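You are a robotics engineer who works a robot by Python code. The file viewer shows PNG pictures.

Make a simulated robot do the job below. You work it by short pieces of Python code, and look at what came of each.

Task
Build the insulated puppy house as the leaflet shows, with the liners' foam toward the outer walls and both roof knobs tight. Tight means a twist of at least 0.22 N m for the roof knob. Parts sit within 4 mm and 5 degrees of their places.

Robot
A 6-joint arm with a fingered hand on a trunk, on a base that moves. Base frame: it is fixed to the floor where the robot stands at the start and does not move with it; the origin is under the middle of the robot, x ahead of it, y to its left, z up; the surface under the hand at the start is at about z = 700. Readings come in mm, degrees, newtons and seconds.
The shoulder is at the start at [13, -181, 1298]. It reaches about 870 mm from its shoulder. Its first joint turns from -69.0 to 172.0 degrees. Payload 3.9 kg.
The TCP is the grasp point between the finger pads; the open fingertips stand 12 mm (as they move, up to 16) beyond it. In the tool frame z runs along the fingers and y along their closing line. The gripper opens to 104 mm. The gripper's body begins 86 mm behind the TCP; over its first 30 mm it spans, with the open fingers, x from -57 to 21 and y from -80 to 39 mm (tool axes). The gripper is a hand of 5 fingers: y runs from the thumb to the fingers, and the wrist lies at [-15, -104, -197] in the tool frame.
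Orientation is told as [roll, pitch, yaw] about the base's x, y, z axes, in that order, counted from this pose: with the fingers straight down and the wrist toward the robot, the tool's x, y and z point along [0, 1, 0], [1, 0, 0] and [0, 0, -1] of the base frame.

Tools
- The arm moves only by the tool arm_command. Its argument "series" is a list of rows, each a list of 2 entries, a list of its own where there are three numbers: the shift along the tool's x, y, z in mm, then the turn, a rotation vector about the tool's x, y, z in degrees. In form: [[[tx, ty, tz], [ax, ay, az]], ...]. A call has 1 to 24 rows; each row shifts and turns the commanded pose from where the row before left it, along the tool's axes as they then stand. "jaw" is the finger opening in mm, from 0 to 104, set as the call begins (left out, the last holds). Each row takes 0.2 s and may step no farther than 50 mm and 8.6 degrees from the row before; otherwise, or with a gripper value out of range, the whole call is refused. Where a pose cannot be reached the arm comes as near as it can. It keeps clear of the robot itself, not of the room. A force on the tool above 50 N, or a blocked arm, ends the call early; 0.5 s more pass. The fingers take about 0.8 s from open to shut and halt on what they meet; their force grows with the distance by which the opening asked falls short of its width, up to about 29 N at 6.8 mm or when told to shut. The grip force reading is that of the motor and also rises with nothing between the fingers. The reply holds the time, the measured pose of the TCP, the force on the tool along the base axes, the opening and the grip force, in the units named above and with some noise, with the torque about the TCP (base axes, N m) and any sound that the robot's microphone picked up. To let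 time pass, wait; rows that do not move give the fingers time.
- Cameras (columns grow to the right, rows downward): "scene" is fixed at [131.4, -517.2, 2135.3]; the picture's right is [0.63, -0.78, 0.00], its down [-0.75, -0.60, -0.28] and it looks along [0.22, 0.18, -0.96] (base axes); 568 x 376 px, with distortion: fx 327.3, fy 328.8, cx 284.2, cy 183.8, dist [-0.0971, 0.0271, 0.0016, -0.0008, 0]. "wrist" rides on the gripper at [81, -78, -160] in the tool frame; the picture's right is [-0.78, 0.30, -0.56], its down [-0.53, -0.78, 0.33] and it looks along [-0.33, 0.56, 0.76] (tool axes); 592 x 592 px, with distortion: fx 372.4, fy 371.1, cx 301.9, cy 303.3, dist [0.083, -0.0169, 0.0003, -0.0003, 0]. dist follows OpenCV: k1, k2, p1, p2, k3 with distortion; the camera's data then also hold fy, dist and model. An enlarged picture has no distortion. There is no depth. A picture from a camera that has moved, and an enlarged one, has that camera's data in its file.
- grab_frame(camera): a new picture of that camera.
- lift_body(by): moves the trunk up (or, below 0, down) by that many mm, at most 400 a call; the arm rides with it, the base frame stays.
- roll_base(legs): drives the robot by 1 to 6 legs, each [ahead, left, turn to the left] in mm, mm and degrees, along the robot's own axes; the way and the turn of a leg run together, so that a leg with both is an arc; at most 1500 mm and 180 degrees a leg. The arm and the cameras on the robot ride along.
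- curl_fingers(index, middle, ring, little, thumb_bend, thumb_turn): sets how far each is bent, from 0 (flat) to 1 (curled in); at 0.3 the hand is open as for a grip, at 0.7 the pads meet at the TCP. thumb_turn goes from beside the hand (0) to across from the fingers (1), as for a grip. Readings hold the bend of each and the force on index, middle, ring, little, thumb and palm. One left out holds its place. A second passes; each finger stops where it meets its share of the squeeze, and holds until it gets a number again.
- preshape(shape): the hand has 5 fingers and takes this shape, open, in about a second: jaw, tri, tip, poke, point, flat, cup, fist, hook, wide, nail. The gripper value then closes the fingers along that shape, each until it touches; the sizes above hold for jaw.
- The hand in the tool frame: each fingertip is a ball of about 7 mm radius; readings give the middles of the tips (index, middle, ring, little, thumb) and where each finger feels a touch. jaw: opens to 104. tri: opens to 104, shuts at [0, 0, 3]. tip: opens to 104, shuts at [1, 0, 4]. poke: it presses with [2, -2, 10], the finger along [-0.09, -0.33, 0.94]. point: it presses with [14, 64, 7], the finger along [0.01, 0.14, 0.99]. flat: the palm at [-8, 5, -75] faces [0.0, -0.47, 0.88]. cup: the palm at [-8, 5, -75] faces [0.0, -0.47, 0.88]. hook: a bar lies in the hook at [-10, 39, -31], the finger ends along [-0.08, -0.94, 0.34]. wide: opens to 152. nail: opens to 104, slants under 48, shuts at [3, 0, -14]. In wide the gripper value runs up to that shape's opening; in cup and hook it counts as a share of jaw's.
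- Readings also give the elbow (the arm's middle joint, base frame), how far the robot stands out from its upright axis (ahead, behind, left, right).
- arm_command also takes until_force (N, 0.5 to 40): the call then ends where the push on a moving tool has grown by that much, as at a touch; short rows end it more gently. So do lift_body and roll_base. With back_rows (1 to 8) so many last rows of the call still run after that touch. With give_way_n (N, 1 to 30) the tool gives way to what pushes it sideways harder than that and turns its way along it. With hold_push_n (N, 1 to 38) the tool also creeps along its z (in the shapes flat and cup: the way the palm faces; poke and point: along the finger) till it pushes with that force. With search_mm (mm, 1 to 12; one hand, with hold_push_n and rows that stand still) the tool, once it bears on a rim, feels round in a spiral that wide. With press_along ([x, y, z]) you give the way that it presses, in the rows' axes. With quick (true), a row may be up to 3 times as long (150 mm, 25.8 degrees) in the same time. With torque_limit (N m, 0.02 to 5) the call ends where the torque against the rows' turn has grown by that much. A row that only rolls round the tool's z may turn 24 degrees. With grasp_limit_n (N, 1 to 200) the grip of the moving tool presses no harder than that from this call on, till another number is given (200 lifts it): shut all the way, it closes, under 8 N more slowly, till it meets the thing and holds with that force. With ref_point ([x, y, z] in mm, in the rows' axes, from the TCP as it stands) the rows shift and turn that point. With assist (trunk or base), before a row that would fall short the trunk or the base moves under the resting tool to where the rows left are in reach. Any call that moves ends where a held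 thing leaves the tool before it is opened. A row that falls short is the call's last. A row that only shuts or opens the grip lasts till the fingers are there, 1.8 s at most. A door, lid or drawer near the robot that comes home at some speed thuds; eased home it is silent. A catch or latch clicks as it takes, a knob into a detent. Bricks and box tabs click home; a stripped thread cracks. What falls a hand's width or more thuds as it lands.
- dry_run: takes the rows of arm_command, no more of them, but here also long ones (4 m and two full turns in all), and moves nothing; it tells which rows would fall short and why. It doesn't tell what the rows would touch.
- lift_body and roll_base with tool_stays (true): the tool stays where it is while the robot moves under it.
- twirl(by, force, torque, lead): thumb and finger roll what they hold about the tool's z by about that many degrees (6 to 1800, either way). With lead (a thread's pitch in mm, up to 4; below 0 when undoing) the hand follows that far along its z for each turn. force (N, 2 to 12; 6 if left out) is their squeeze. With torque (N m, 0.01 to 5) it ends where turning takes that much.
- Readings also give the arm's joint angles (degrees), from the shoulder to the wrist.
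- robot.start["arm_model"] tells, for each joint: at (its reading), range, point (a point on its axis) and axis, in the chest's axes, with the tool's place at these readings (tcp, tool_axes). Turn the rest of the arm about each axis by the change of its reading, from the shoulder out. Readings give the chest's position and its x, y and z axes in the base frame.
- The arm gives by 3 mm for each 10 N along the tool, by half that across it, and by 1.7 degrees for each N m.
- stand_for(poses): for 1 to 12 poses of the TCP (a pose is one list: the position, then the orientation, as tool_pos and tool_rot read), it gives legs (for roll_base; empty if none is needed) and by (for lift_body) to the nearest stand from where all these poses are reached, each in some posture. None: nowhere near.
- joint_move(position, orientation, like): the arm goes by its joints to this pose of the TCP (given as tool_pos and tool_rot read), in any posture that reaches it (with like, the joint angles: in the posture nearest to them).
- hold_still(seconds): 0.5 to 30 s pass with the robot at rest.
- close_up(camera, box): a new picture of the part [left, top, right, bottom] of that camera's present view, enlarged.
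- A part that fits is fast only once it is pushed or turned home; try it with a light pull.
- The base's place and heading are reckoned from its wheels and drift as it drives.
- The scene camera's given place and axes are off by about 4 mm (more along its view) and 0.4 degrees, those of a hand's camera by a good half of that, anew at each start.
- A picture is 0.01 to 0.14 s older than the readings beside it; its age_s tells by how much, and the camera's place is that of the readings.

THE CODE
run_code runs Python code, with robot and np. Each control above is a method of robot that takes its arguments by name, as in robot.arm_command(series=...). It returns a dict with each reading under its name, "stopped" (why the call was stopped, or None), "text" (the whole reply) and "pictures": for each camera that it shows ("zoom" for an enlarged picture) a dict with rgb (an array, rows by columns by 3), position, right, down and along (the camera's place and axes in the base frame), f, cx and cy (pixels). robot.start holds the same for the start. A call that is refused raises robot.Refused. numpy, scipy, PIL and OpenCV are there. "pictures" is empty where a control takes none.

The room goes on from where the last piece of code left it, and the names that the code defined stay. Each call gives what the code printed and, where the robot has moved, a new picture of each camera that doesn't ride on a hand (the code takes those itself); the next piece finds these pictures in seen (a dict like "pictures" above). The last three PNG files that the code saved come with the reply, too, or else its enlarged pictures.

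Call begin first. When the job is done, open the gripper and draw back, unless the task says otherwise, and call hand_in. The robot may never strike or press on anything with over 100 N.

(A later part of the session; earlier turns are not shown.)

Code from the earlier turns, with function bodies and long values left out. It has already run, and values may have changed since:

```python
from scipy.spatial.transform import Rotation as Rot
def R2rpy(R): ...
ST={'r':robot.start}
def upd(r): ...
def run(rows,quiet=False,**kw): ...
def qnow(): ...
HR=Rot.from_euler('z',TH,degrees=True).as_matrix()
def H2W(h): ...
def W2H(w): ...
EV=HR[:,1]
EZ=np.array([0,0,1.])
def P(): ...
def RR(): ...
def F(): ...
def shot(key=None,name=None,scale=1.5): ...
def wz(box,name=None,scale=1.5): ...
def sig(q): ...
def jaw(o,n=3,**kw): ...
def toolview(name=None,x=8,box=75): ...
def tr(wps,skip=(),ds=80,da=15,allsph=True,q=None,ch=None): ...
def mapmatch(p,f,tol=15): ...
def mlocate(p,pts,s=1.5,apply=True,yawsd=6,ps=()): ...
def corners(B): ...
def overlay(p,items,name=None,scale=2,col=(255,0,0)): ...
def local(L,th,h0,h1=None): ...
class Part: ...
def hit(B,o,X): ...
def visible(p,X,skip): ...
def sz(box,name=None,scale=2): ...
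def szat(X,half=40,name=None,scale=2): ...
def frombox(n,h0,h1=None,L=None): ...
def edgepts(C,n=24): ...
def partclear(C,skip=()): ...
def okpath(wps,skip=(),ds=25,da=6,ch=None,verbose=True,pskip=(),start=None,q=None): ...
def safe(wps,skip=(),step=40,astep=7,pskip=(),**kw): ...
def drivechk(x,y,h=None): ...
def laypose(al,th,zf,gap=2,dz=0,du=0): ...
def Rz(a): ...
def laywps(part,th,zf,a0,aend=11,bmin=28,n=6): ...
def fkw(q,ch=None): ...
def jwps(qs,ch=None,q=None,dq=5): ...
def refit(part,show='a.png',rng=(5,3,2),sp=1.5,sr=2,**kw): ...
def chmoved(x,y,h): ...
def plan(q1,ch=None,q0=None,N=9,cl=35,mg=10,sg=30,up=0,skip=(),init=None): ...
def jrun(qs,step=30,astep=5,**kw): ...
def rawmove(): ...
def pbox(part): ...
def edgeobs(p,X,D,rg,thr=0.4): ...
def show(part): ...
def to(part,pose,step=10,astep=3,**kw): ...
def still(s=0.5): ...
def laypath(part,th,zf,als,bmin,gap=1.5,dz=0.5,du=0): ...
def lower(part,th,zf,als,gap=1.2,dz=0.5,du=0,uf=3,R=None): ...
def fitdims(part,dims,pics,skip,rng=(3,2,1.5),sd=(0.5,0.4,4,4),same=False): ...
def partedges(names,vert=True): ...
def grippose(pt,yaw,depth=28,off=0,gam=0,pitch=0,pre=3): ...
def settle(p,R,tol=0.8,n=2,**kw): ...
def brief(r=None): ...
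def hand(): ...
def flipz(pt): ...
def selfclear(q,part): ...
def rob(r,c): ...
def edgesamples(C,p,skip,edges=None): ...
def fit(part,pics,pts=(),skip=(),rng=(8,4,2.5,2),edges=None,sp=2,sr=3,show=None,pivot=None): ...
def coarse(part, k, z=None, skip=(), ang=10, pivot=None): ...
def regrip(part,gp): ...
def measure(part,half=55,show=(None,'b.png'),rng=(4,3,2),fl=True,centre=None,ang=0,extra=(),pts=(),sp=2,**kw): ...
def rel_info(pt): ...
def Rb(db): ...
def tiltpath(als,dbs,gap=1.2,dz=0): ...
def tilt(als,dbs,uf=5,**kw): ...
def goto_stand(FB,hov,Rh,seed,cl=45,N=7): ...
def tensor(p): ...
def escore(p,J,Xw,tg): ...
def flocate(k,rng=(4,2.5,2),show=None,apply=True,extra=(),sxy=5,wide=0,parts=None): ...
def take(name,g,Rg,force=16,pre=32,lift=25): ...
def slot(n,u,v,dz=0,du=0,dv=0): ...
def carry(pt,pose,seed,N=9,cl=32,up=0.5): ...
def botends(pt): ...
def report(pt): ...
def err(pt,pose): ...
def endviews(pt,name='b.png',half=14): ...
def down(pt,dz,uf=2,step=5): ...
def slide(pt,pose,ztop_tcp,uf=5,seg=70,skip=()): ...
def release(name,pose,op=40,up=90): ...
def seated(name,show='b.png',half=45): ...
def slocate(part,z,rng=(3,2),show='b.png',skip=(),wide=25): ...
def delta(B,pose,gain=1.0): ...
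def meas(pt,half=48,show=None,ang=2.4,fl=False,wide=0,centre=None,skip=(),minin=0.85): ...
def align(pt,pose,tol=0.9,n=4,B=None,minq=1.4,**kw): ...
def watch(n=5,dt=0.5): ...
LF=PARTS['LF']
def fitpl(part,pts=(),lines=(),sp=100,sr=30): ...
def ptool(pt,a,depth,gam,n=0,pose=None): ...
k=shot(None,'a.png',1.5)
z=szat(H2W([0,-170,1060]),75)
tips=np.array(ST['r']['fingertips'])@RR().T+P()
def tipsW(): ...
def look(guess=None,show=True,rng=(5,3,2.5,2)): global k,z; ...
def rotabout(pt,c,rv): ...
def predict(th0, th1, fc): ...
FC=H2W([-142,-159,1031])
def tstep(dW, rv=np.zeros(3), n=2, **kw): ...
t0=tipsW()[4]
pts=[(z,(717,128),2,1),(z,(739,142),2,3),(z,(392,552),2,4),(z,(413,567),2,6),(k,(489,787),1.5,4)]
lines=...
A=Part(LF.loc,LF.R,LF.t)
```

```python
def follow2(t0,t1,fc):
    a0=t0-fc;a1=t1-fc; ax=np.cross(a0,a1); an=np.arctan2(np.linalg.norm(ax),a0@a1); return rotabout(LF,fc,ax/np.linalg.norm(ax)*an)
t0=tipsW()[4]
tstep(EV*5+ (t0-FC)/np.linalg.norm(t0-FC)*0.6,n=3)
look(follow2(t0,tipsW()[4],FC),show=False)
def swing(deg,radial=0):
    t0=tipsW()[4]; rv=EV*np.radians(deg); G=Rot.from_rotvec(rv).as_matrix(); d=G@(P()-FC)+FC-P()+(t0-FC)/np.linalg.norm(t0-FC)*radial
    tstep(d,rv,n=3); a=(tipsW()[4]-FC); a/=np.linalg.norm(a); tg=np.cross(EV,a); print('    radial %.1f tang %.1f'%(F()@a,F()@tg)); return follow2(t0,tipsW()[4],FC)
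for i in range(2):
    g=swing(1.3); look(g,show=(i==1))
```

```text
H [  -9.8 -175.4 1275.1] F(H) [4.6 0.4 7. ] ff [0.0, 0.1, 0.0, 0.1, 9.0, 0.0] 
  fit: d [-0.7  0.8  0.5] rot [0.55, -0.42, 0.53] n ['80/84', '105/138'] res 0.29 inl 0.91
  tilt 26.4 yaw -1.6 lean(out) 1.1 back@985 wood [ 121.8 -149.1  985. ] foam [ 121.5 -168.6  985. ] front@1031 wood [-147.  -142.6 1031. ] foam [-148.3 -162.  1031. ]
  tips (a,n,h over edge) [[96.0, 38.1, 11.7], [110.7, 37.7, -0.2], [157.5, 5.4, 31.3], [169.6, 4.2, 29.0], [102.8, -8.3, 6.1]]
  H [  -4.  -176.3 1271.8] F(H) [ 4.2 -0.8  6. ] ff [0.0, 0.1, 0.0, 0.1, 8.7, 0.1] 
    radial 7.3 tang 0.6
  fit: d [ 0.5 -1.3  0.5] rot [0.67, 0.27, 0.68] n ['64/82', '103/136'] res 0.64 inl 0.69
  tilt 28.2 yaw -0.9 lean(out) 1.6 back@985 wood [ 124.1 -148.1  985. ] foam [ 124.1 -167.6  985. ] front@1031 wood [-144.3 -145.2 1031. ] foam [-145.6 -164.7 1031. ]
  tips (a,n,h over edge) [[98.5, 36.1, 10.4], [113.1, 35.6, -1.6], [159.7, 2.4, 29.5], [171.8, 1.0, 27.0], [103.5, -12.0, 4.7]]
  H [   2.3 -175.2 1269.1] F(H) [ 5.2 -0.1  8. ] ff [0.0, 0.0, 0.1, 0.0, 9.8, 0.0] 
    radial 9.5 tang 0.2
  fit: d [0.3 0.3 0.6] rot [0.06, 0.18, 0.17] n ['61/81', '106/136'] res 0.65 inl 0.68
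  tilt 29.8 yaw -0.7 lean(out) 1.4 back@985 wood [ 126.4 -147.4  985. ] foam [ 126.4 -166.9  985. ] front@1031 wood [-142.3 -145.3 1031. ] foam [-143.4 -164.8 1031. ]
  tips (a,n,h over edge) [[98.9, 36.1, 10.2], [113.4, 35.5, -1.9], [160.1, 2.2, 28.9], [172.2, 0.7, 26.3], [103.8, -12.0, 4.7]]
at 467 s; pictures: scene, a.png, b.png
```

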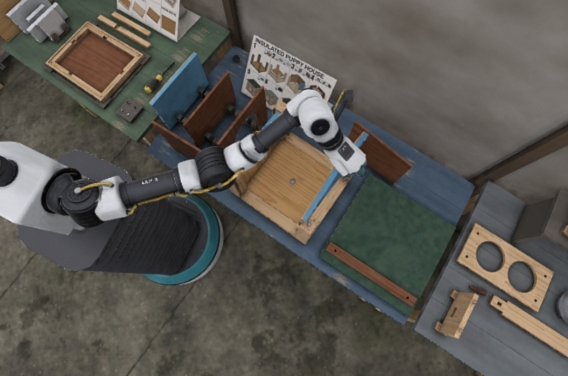

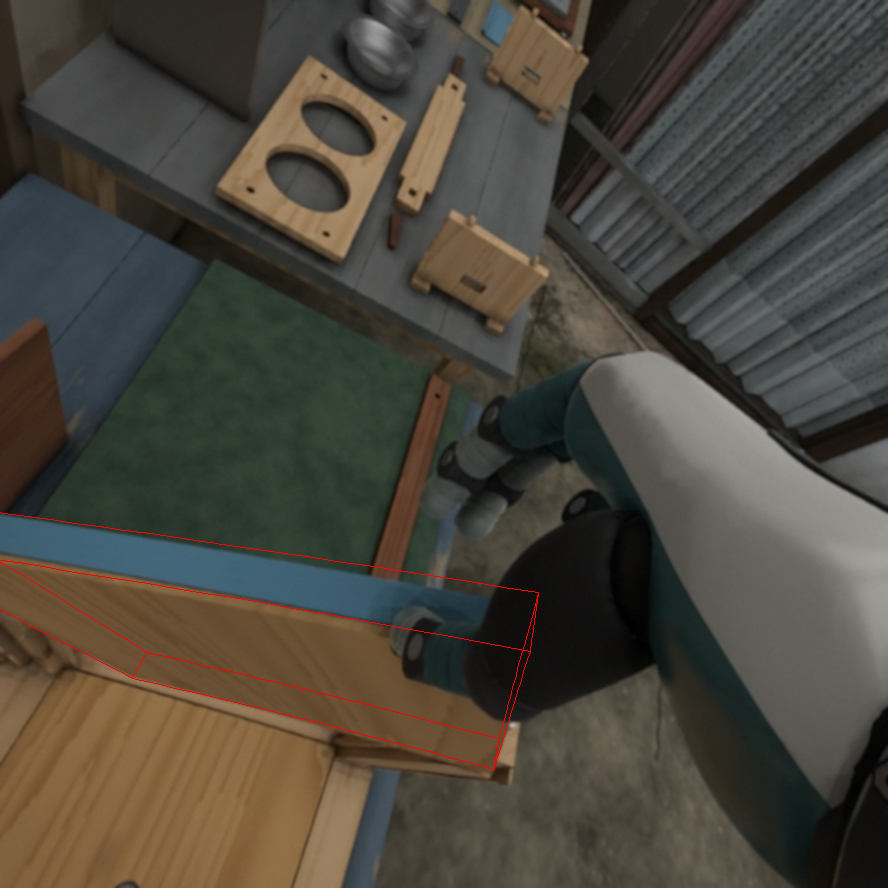

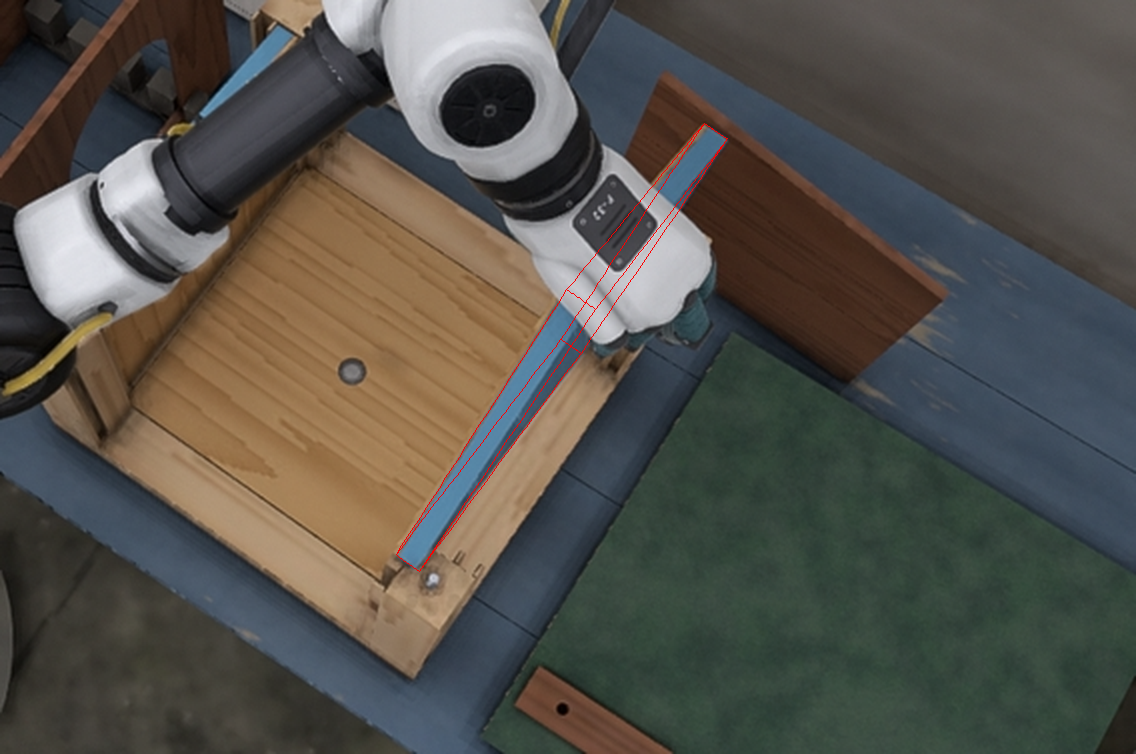

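```python
A=Part(LF.loc,LF.R,LF.t+EV*2.7); look(A,show=False,rng=(2,2))
for i in range(2):
    g=swing(1.3,0.3); look(g,show=(i==1),rng=(2.2,2))
print(ST['r']['touch'][4],ST['r']['fingertips'][4],qnow())
```

```text
fit: d [-0.1 -1.2  1.6] rot [-0.56, -0.81, -0.56] n ['75/83', '105/137'] res 0.20 inl 0.93
  tilt 29.0 yaw -1.2 lean(out) 0.8 back@985 wood [ 126.  -147.9  985. ] foam [ 125.8 -167.4  985. ] front@1031 wood [-142.9 -142.8 1031. ] foam [-143.8 -162.3 1031. ]
  tips (a,n,h over edge) [[95.3, 39.6, 10.6], [110.0, 39.1, -1.3], [156.6, 6.6, 30.3], [168.8, 5.3, 27.9], [101.0, -8.4, 5.3]]
  H [   6.7 -174.9 1265.2] F(H) [ 5.5 -0.1  6.4] ff [0.1, 0.0, 0.0, 0.1, 9.7, 0.0] 
    radial 8.4 tang 1.1
  fit: d [-0.6  0.3 -1.3] rot [0.31, 0.03, 0.23] n ['79/84', '101/132'] res 0.28 inl 0.91
  tilt 30.1 yaw -1.0 lean(out) 1.0 back@985 wood [ 128.2 -146.8  985. ] foam [ 128.1 -166.3  985. ] front@1031 wood [-145.6 -142.8 1031. ] foam [-146.5 -162.3 1031. ]
  tips (a,n,h over edge) [[95.3, 38.9, 10.9], [110.1, 38.3, -0.9], [156.3, 5.7, 31.1], [168.5, 4.3, 28.8], [101.2, -9.1, 5.6]]
  H [  11.7 -176.6 1263.3] F(H) [ 6.3 -0.5  7.9] ff [0.1, 0.0, 0.1, 0.1, 9.9, 0.0] 
    radial 10.1 tang 0.7
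  fit: d [ 0.8 -0.1  2.3] rot [-0.39, -0.41, -0.16] n ['78/83', '97/130'] res 0.23 inl 0.93
  tilt 30.9 yaw -1.5 lean(out) 1.0 back@985 wood [ 130.1 -149.1  985. ] foam [ 129.8 -168.6  985. ] front@1031 wood [-142.3 -142.8 1031. ] foam [-143.4 -162.3 1031. ]
  tips (a,n,h over edge) [[93.8, 39.5, 10.6], [108.6, 39.0, -1.1], [154.8, 6.6, 31.1], [166.9, 5.2, 28.8], [99.6, -7.9, 4.8]]
[-4.8, -24.6, 7.9] [-0.2, -24.1, 3.9] [ 78.9  45.   32.5 -22.7 -92.5  58.6]
at 470 s; pictures: scene, a.png, b.png
```

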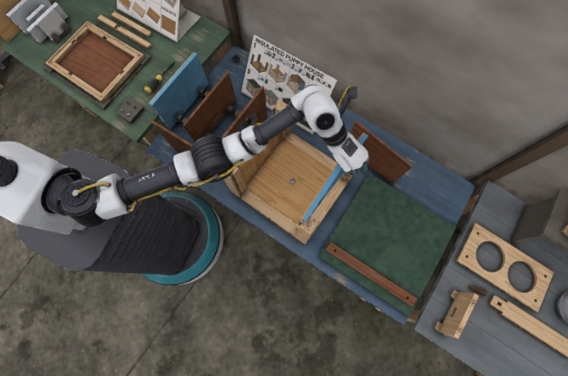

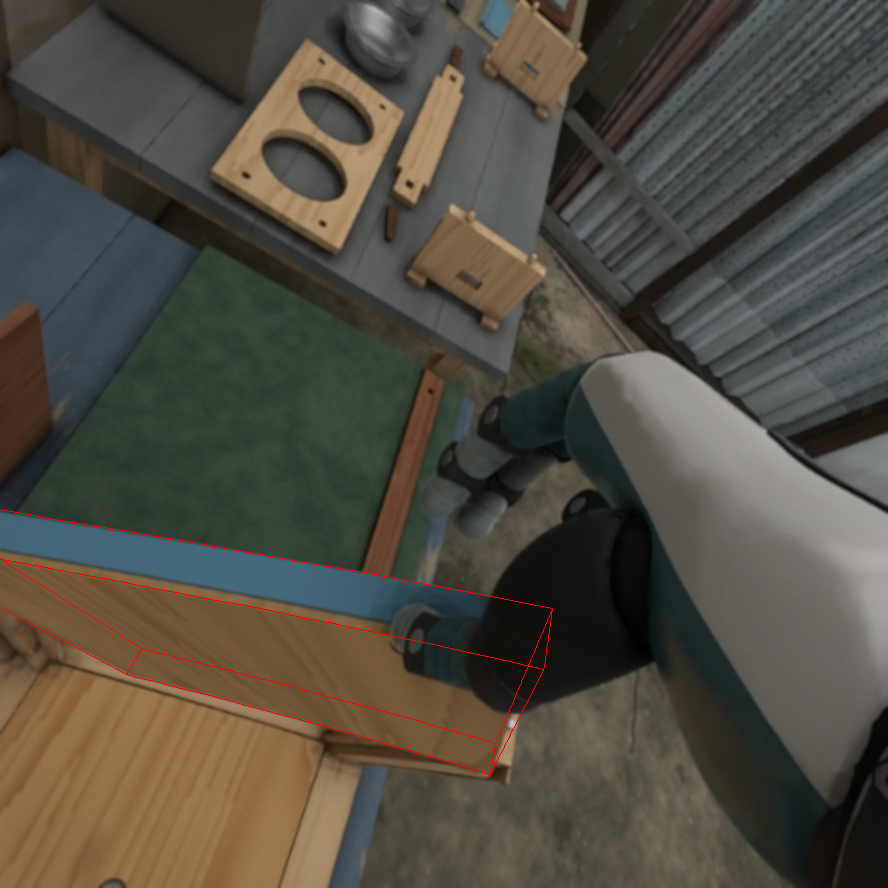

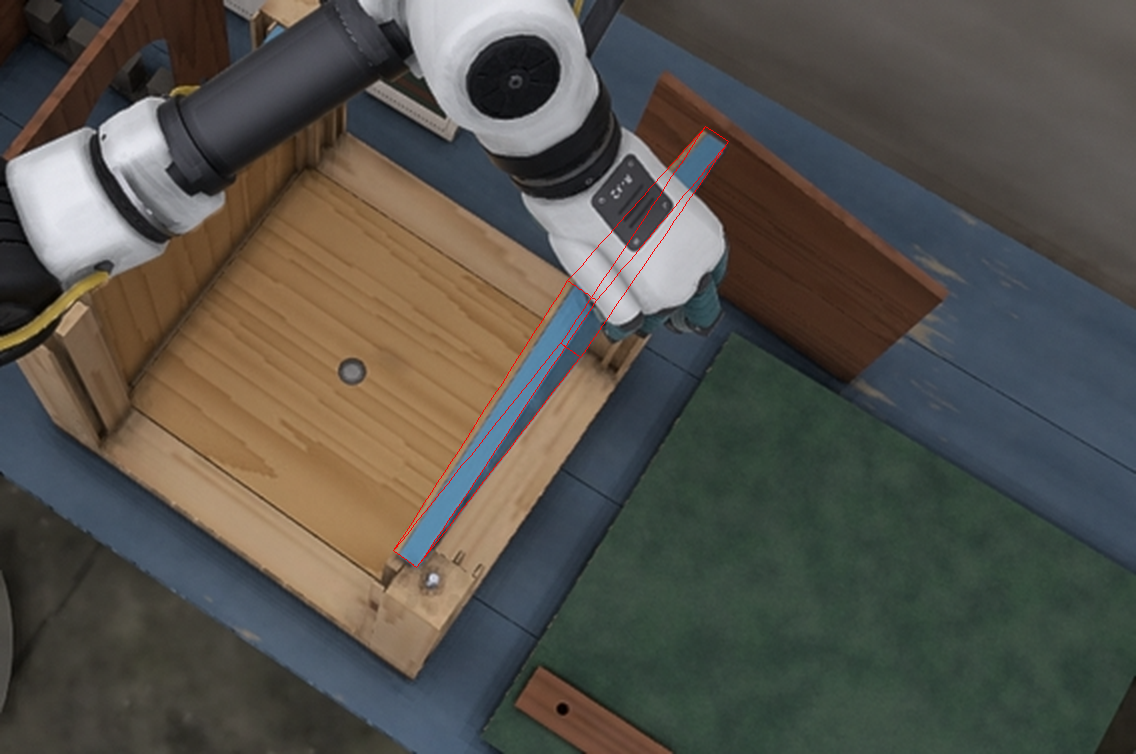

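```python
def swing2(mm,radial=0):
    t0=tipsW()[4]; a=(t0-FC)/np.linalg.norm(t0-FC); tg=np.cross(EV,a)
    tstep(tg*mm+a*radial,n=3); still(0.5); print('    radial %.1f tang %.1f'%(F()@a,F()@tg)); return follow2(t0,tipsW()[4],FC)
for i in range(2):
    g=swing2(4,0.2); look(g,show=(i==1),rng=(2.2,2))
print(ST['r']['touch'][4],ST['r']['fingertips'][4],qnow())
```

```text
H [  14.3 -176.5 1261.2] F(H) [ 3.3 -0.2  8.6] ff [0.0, 0.0, 0.1, 0.0, 8.9, 0.0] 
    radial 7.7 tang -2.7
  fit: d [-0.6  0.1  1.9] rot [-0.11, -0.41, 0.01] n ['81/87', '95/129'] res 0.35 inl 0.88
  tilt 31.2 yaw -1.5 lean(out) 0.8 back@985 wood [ 130.1 -149.3  985. ] foam [ 129.7 -168.8  985. ] front@1031 wood [-141.5 -142.9 1031. ] foam [-142.5 -162.4 1031. ]
  tips (a,n,h over edge) [[91.0, 40.0, 9.9], [105.7, 39.5, -1.9], [152.2, 7.3, 30.0], [164.4, 6.0, 27.7], [97.0, -7.4, 4.4]]
  H [  19.6 -176.7 1257.7] F(H) [ 1.2 -0.   6. ] ff [0.0, 0.1, 0.0, 0.0, 6.2, 0.0] 
    radial 5.9 tang -1.6
  fit: d [-0.5  0.   1.2] rot [0.21, -0.54, 0.01] n ['83/91', '101/130'] res 0.31 inl 0.91
  tilt 31.9 yaw -1.5 lean(out) 1.0 back@985 wood [ 131.8 -149.3  985. ] foam [ 131.5 -168.8  985. ] front@1031 wood [-142.2 -142.7 1031. ] foam [-143.3 -162.2 1031. ]
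  tips (a,n,h over edge) [[88.5, 39.2, 11.2], [103.1, 38.8, -0.8], [150.0, 6.3, 30.3], [162.2, 5.0, 27.9], [94.5, -8.1, 6.0]]
[-4.5, -24.3, 7.8] [0.2, -24.0, 3.0] [ 81.8  44.   26.9 -25.1 -89.3  59.7]
at 473 s; pictures: scene, a.png, b.png
```

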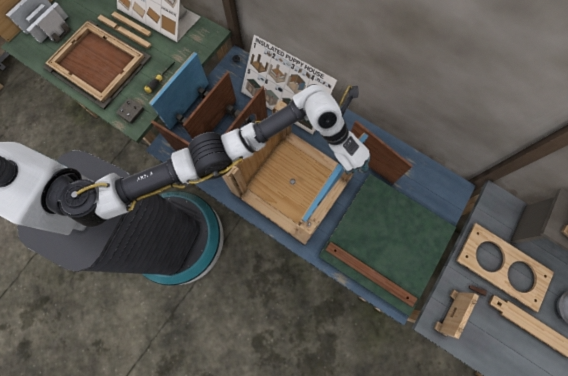

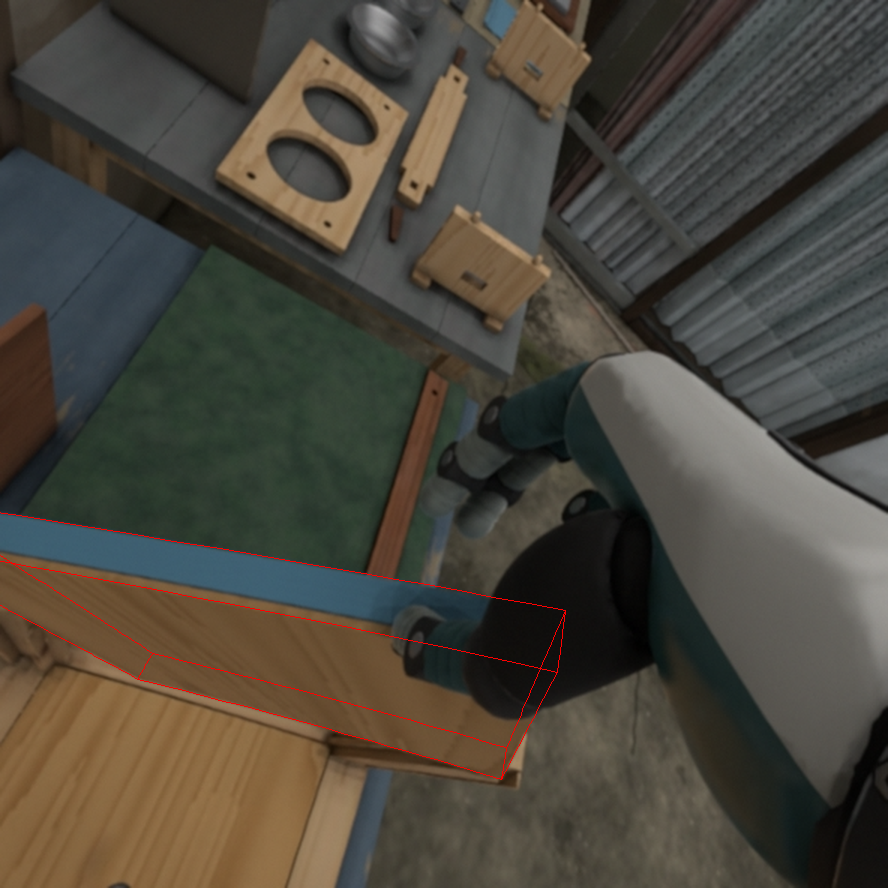

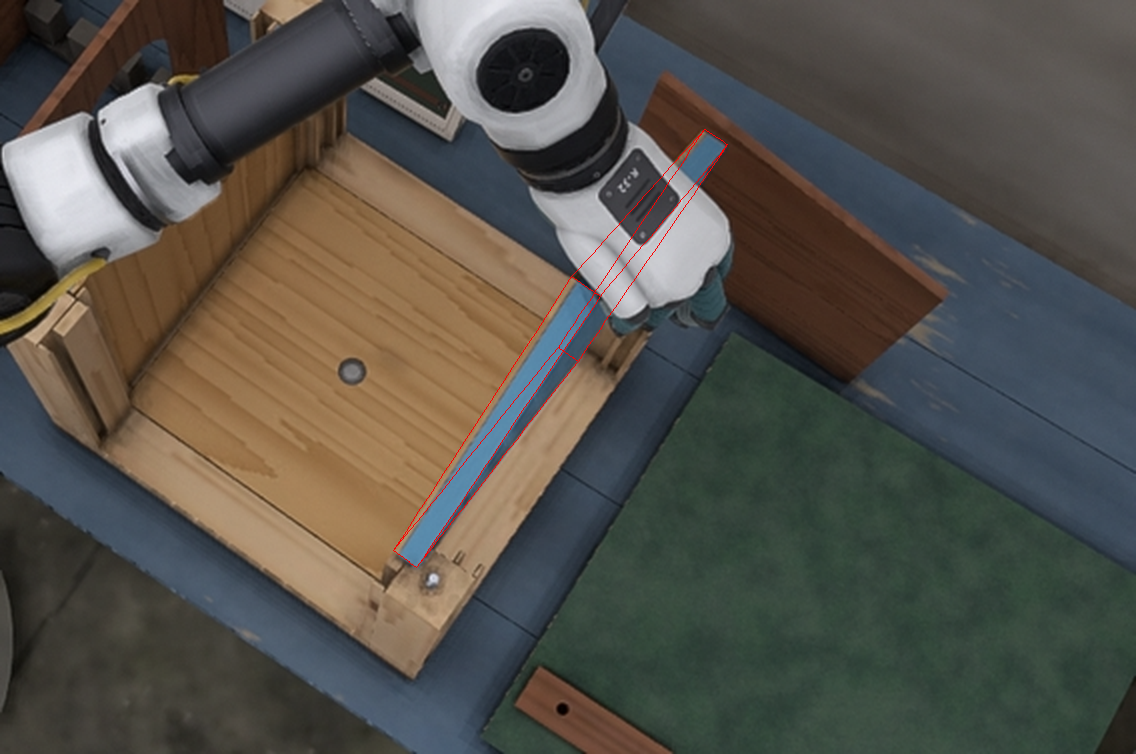

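```python
def curl(**kw):
    r=upd(robot.curl_fingers(**kw)); tp=(tipsW()-LF.t)@LF.R; tp[:,2]-=237.5+39.8*(tp[:,0]/282.5+0.5)
    print(kw,'bend',r['bend'],'ff',r['finger forces'],'F',(F()@HR).round(1),r['stopped'] or '');print('    tool',np.array(r['fingertips'])[[0,1,4]].tolist(),'part',tp[[0,1,4]].round(1).tolist()); return r
curl(index=0.66)
print(ST['r']['text'])
```

```text
{'index': 0.66} bend [0.66, 0.58, 0.95, 0.96, 0.55, 1.0] ff [0.1, 0.0, 0.1, 0.0, 5.6, 0.0] F [1.3 0.1 4.2] 
    tool [[6.0, 12.6, 4.0], [-8.0, 23.3, 3.4], [0.3, -23.4, 2.0]] part [[91.4, 28.9, 7.3], [103.6, 39.0, -2.2], [95.5, -7.3, 5.3]]
time_s: 473.9
tool_pos: [497.5, -438.5, 1256.7]
tool_rot: [4.1, 0.0, -88.7]
wrist_force: [1.3, 0.2, 4.2]
mean force: [1.87, 0.47, 5.0]
moment: [0.12, 0.0, -0.06]
opening: 21.2
grasp_force: 2.6
shape: fingers
bend: [0.66, 0.58, 0.95, 0.96, 0.55, 1.0]
finger forces: [0.1, 0.0, 0.1, 0.0, 5.6, 0.0]
fingertips: [[6.0, 12.6, 4.0], [-8.0, 23.3, 3.4], [-25.0, -7.3, -55.4], [-35.3, -8.0, -62.0], [0.3, -23.4, 2.0]]
touch: [-, -, -, -, [-5.2, -23.2, 7.5]]
joint angles: [81.6, 44.0, 0.0, 27.1, -25.0, -89.4, 59.7]
elbow: [232.2, -161.7, 1345.2]
trunk travel left (down, up): [-454.0, 3.0]
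robot x, y, heading: [-128.0, 161.7, 17.1]
stands out: [517.0, 326.0, 293.0, 811.0]
chest position: [-155.0, 147.2, 1350.0]
chest axes: [[0.957, 0.2902, -0.0014], [-0.2902, 0.9569, 0.0038], [0.0024, -0.0033, 1.0]]
stops so far: 1
at 474 s; pictures: scene
```

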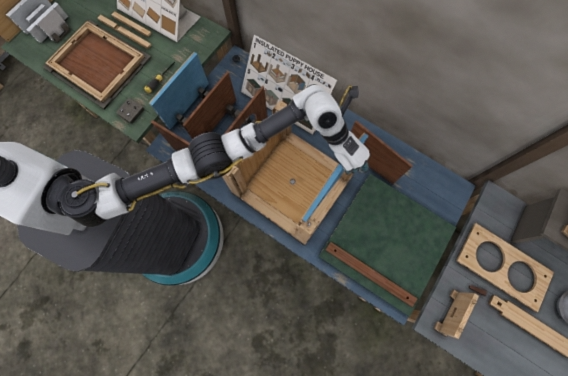

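```python
for b in (0.72,0.78,0.84): curl(index=b)
```

```text
{'index': 0.72} bend [0.72, 0.58, 0.95, 0.96, 0.56, 1.0] ff [0.1, 0.0, 0.0, 0.1, 5.4, 0.1] F [ 3.2 -0.2  4.7] 
    tool [[6.0, 1.8, 1.8], [-8.0, 23.3, 3.4], [0.3, -23.4, 2.0]] part [[92.1, 18.1, 9.1], [103.5, 39.0, -2.2], [95.3, -7.3, 5.3]]
{'index': 0.78} bend [0.78, 0.58, 0.95, 0.96, 0.57, 1.0] ff [0.0, 0.0, 0.0, 0.0, 5.1, 0.0] F [ 1.8 -0.5  3.6] 
    tool [[5.2, -8.8, -8.8], [-8.0, 23.3, 3.4], [0.3, -23.4, 2.0]] part [[98.4, 7.3, 16.4], [103.5, 39.0, -2.2], [95.3, -7.3, 5.3]]
{'index': 0.84} bend [0.84, 0.58, 0.95, 0.96, 0.58, 1.0] ff [0.0, 0.0, 0.0, 0.1, 4.9, 0.0] F [2.3 0.2 4.9] 
    tool [[3.7, -14.2, -22.6], [-8.0, 23.3, 3.4], [0.3, -23.4, 2.0]] part [[107.4, 1.5, 25.5], [103.4, 39.0, -2.2], [95.3, -7.3, 5.4]]
at 477 s; pictures: scene
```

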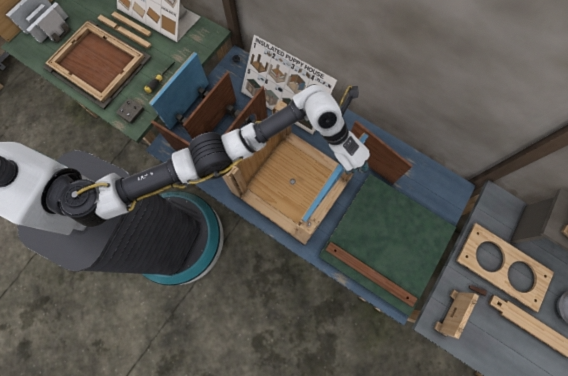

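```python
def curl(**kw):
    r=upd(robot.curl_fingers(**kw)); return fstate(kw)
def fstate(tag=''):
    r=ST['r']; tp=(tipsW()-LF.t)@LF.R; tp[:,2]-=237.5+39.8*(tp[:,0]/282.5+0.5)
    print(tag,'bend',r['bend'],'ff',r['finger forces'],'F',(F()@HR).round(1),r['stopped'] or '');print('    ring tool',r['fingertips'][2],'touch',r['touch'][2],'part I,M,R,T',tp[[0,1,2,4]].round(1).tolist()); return tp
curl(index=0.58,ring=0.89)
tp=curl(ring=0.87)
```

```text
{'index': 0.58, 'ring': 0.89} bend [0.63, 0.58, 0.9, 0.96, 0.56, 1.0] ff [0.0, 0.1, 0.0, 0.0, 5.3, 0.1] F [ 1.4 -0.4  5.4] 
    ring tool [-23.8, -16.3, -42.6] touch None part I,M,R,T [[93.5, 36.1, 8.9], [103.5, 39.0, -2.2], [141.3, -2.2, 20.7], [95.3, -7.3, 5.3]]
{'ring': 0.87} bend [0.57, 0.58, 0.87, 0.96, 0.55, 1.0] ff [0.0, 0.0, 0.0, 0.0, 5.5, 0.1] F [ 0.8 -0.5  5. ] 
    ring tool [-24.0, -17.1, -37.4] touch None part I,M,R,T [[91.4, 39.9, 6.5], [103.5, 39.0, -2.2], [138.4, -2.9, 16.8], [95.3, -7.3, 5.3]]
at 480 s; pictures: scene
```

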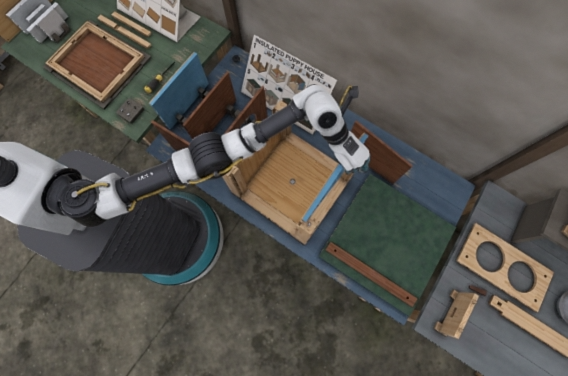

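```python
for b in (0.84,0.828,0.818,0.81,0.802):
    tp=curl(ring=b)
    if ST['r']['finger forces'][2]>1.5: break
RB=b
```

```text
{'ring': 0.84} bend [0.57, 0.58, 0.84, 0.96, 0.55, 1.0] ff [0.1, 0.1, 0.3, 0.1, 5.5, 0.0] F [ 1.8 -0.8  4.5] 
    ring tool [-23.9, -14.8, -28.6] touch None part I,M,R,T [[91.4, 39.9, 6.5], [103.5, 39.0, -2.2], [133.3, -0.4, 10.4], [95.3, -7.3, 5.3]]
{'ring': 0.828} bend [0.57, 0.58, 0.82, 0.96, 0.55, 1.0] ff [0.0, 0.0, 3.0, 0.0, 3.2, 0.1] F [ 4.  -0.8  6.1] 
    ring tool [-23.9, -12.9, -24.4] touch [-31.1, -3.2, -17.2] part I,M,R,T [[91.3, 39.8, 7.0], [103.4, 38.9, -1.7], [130.8, 1.5, 7.9], [95.3, -7.4, 5.7]]
at 482 s; pictures: scene
```

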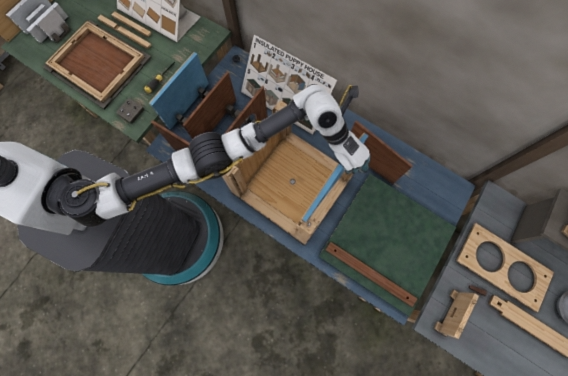

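```python
curl(thumb_turn=0.92); print(ST['r']['fingertips'][4])
```

```text
{'thumb_turn': 0.92} bend [0.57, 0.58, 0.8, 0.96, 0.54, 0.95] ff [0.1, 0.1, 8.6, 0.0, 0.0, 0.1] F [ 4.5 -0.2  7.6] 
    ring tool [-25.0, -9.9, -22.0] touch [-29.9, -0.6, -16.5] part I,M,R,T [[92.1, 39.1, 8.3], [104.2, 38.2, -0.4], [131.1, 3.7, 6.8], [87.0, -9.7, 14.5]]
[11.1, -25.5, 2.1]
at 483 s; pictures: scene
```

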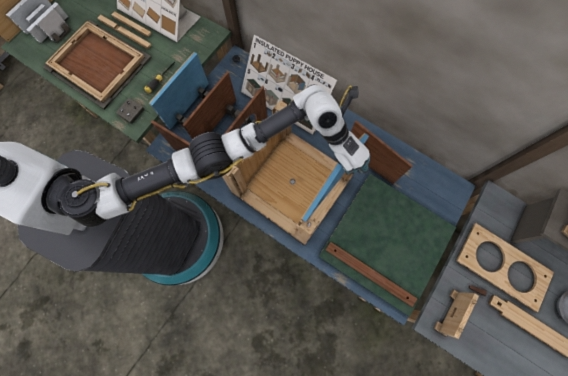

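```python
curl(thumb_bend=0.45); print(ST['r']['fingertips'][4])
look(rng=(3,2.2,2))
```

```text
{'thumb_bend': 0.45} bend [0.57, 0.58, 0.83, 0.96, 0.46, 0.93] ff [0.0, 0.1, 2.0, 0.0, 0.0, 0.1] F [ 1.5 -0.6  1.6] 
    ring tool [-23.8, -17.6, -26.1] touch [-29.0, -11.5, -20.4] part I,M,R,T [[90.9, 41.5, 4.5], [102.9, 40.6, -4.2], [131.0, -1.6, 6.9], [83.7, -23.4, 10.9]]
[12.0, -41.6, 3.1]
  fit: d [ 0.6 -0.3 -0.8] rot [0.09, 0.48, -0.42] n ['40/91', '43/128'] res 0.27 inl 0.87
  tilt 32.4 yaw -2.0 lean(out) 1.1 back@985 wood [ 132.7 -150.3  985. ] foam [ 132.2 -169.8  985. ] front@1031 wood [-141.  -141.8 1031. ] foam [-142.3 -161.3 1031. ]
  tips (a,n,h over edge) [[92.8, 40.9, 4.1], [104.8, 40.1, -4.7], [133.1, -2.1, 5.9], [164.0, 6.3, 23.7], [86.0, -24.0, 10.2]]
at 485 s; pictures: scene, a.png, b.png
```

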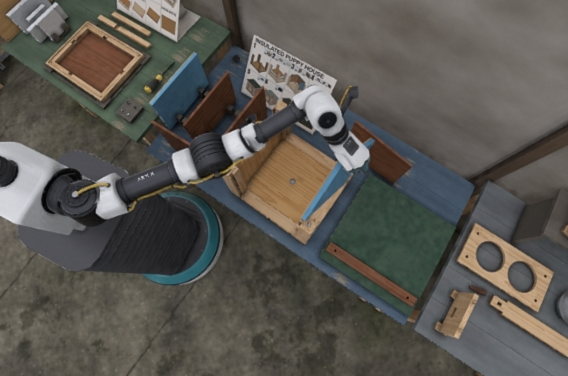

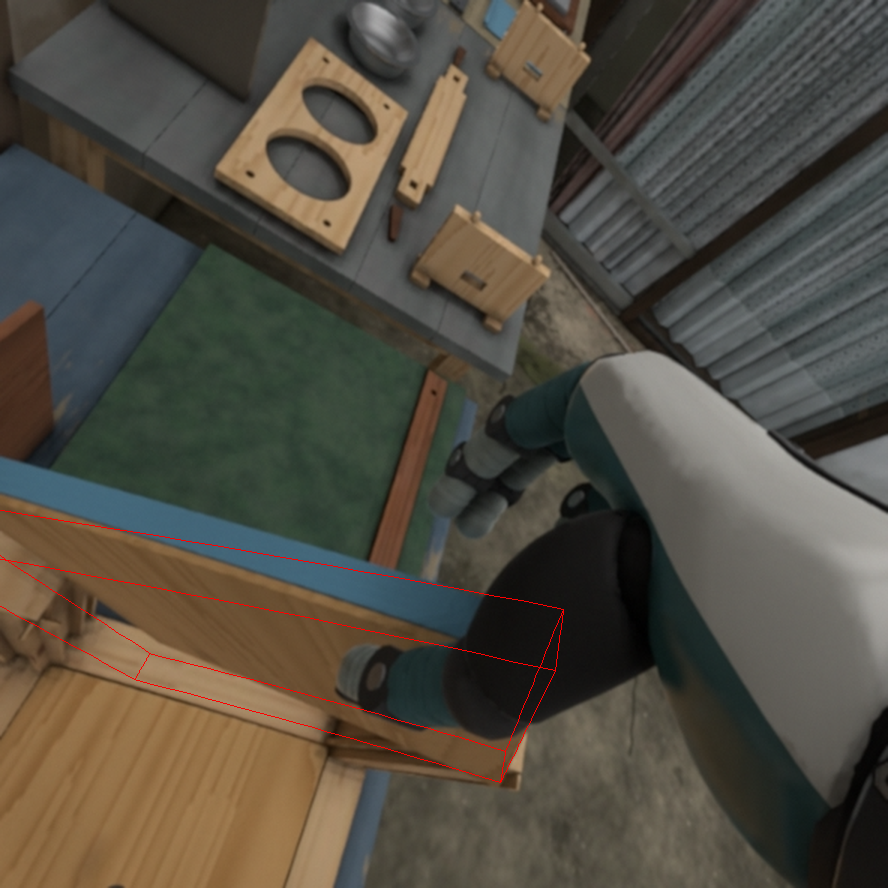

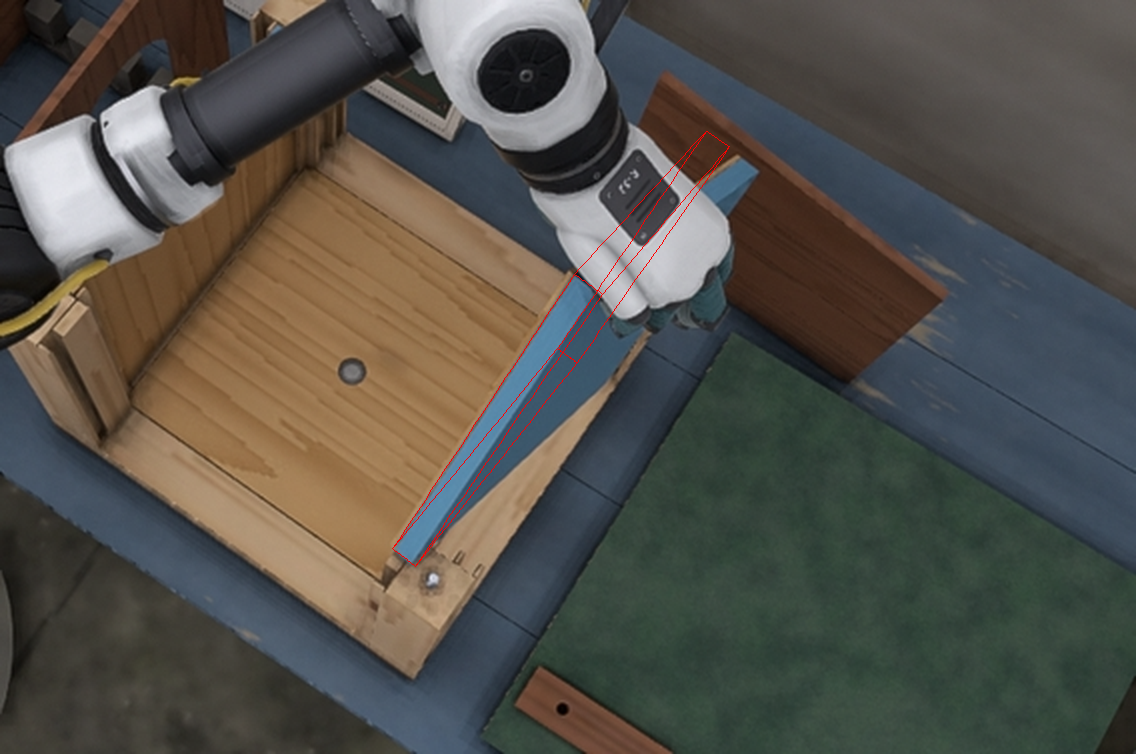

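```python
pts=[(z,(737,155),2,1),(z,(757,170),2,3),(z,(392,549),2,4),(z,(412,565),2,6),(k,(500,780),1.5,4),(z,(568,271),2,5)]
lines=[(k,(0,457),1.5,(3,7)),(k,(400,571),1.5,(3,7)),(k,(200,571),1.5,(1,5)),(k,(250,675),1.5,(0,4)),(z,(610,381),2,(2,6))]
A=Part(LF.loc,LF.R,LF.t); fitpl(A,pts,lines)
look(A,rng=(3,2.2,2)); print(W2H(LF.c()).round(1)); fstate()
print('touch in part',(np.array(ST['r']['touch'][2])@RR().T+P()-LF.t)@LF.R)
zb=wz([0,330,120,450],'c.png') if 0 else None
```

```text
res [-0.6  0.8 -0.3  1.1  0.8  0.6  0.2  0.   0.   2.  -0.8  0.3 -1.5 -0.4  1.1  0.1  0.2  0.   1.1  0.6 -0.9  1.4 -1. ]
  fit: d [1.3 0.8 1.3] rot [0.33, -0.2, -0.6] n ['96/105', '109/136'] res 0.25 inl 0.94
  tilt 32.0 yaw -7.3 lean(out) -2.5 back@985 wood [ 131.  -178.3  985. ] foam [ 128.  -197.6  985. ] front@1031 wood [-139.2 -141.6 1031. ] foam [-140.4 -161.2 1031. ]
  tips (a,n,h over edge) [[87.1, 39.3, 3.7], [99.2, 39.7, -5.0], [132.1, 1.1, 5.2], [161.7, 12.9, 23.2], [87.7, -26.0, 8.9]]
[[  74.7 -175.   895.4]
 [ 200.9 -182.5 1096.5]
 [  72.2 -194.3  896.3]
 [ 198.5 -201.8 1097.3]
 [-161.9 -138.1 1045.3]
 [ -14.5 -146.9 1280.1]
 [-164.3 -157.4 1046.2]
 [ -17.  -166.2 1280.9]]
 bend [0.57, 0.58, 0.83, 0.96, 0.46, 0.93] ff [0.0, 0.1, 2.0, 0.0, 0.0, 0.1] F [ 1.5 -0.6  1.6] 
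    ring tool [-23.8, -17.6, -26.1] touch [-29.0, -11.5, -20.4] part I,M,R,T [[87.1, 39.3, 3.7], [99.2, 39.7, -5.0], [132.1, 1.1, 5.2], [87.7, -26.0, 8.9]]
touch in part [132.5   7.2 273.5]
at 485 s; pictures: a.png, b.png
```

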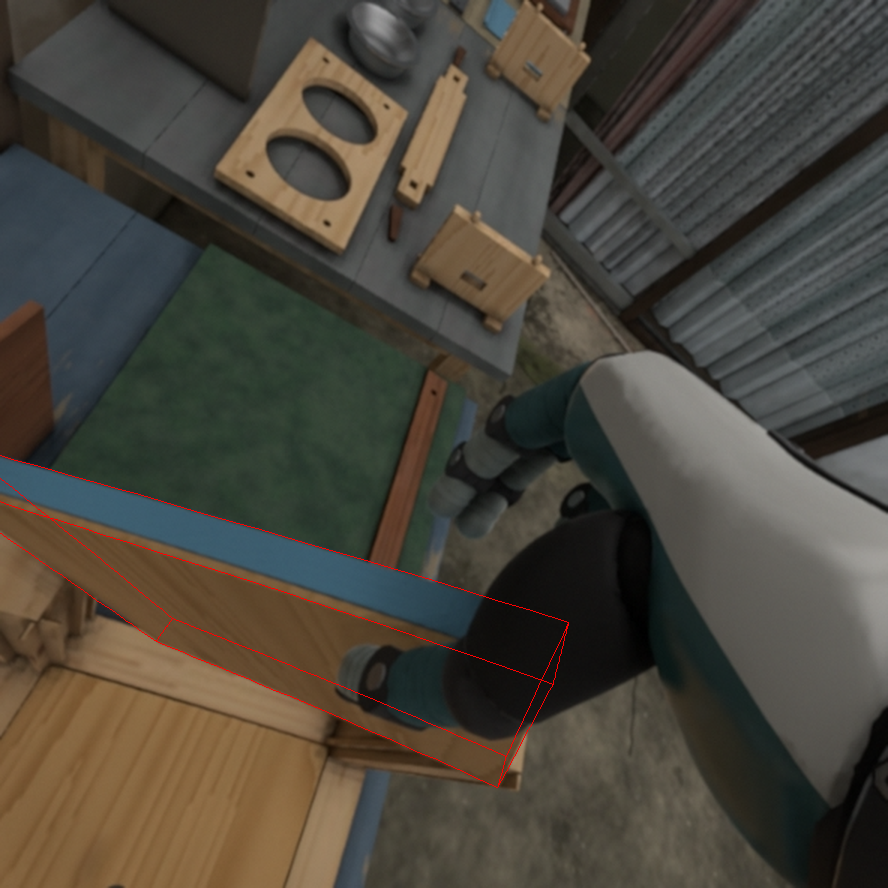

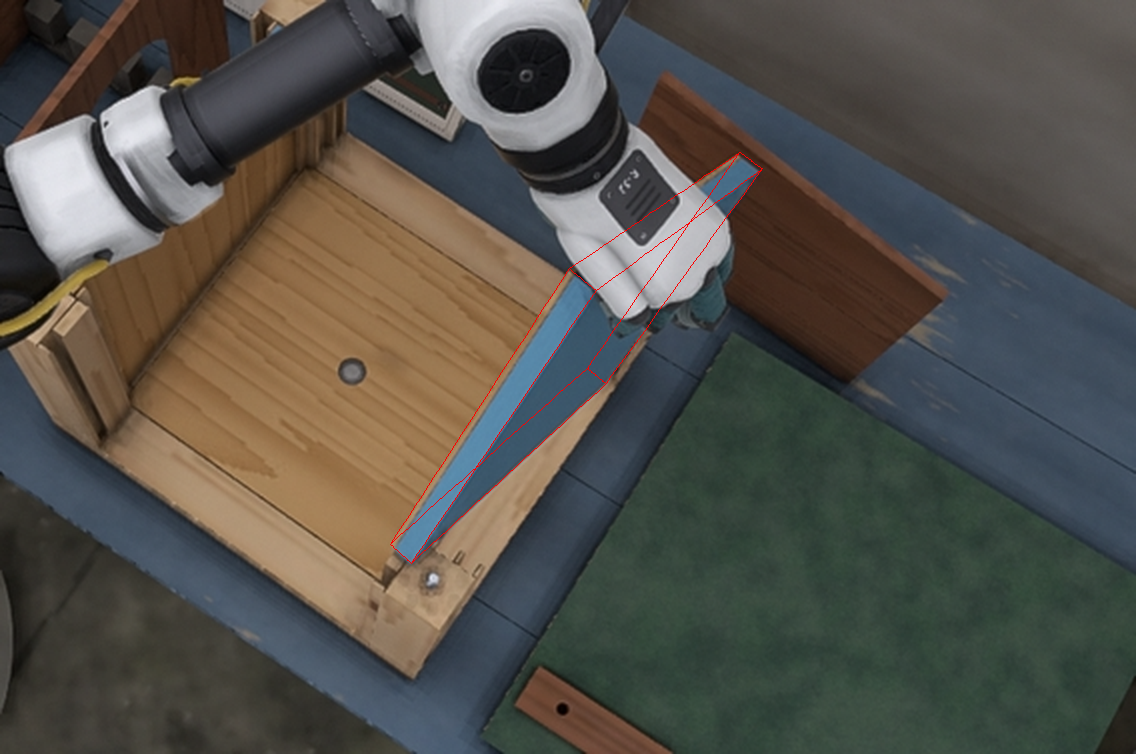

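```python
curl(thumb_turn=1.0); print(ST['r']['fingertips'][4])
look(rng=(3,2.2,2))
```

```text
{'thumb_turn': 1.0} bend [0.57, 0.58, 0.82, 0.96, 0.46, 1.0] ff [0.0, 0.0, 3.1, 0.0, 0.0, 0.0] F [ 1.8 -0.9  2. ] 
    ring tool [-25.1, -12.8, -25.2] touch [-29.4, -11.0, -18.2] part I,M,R,T [[86.4, 36.4, 4.6], [98.5, 36.9, -4.1], [131.6, 3.1, 4.5], [96.7, -27.5, 1.0]]
[-0.2, -40.9, 3.4]
  fit: d [-0.7  0.6 -3. ] rot [0.73, -0.01, 0.33] n ['98/104', '107/133'] res 0.24 inl 0.96
  tilt 32.1 yaw -7.0 lean(out) -1.7 back@985 wood [ 132.3 -176.   985. ] foam [ 129.6 -195.3  985. ] front@1031 wood [-144.3 -140.7 1031. ] foam [-145.8 -160.2 1031. ]
  tips (a,n,h over edge) [[87.9, 35.0, 7.5], [100.0, 35.4, -1.2], [132.7, 1.1, 7.2], [162.2, 7.5, 26.8], [97.4, -29.1, 3.5]]
at 487 s; pictures: scene, a.png, b.png
```

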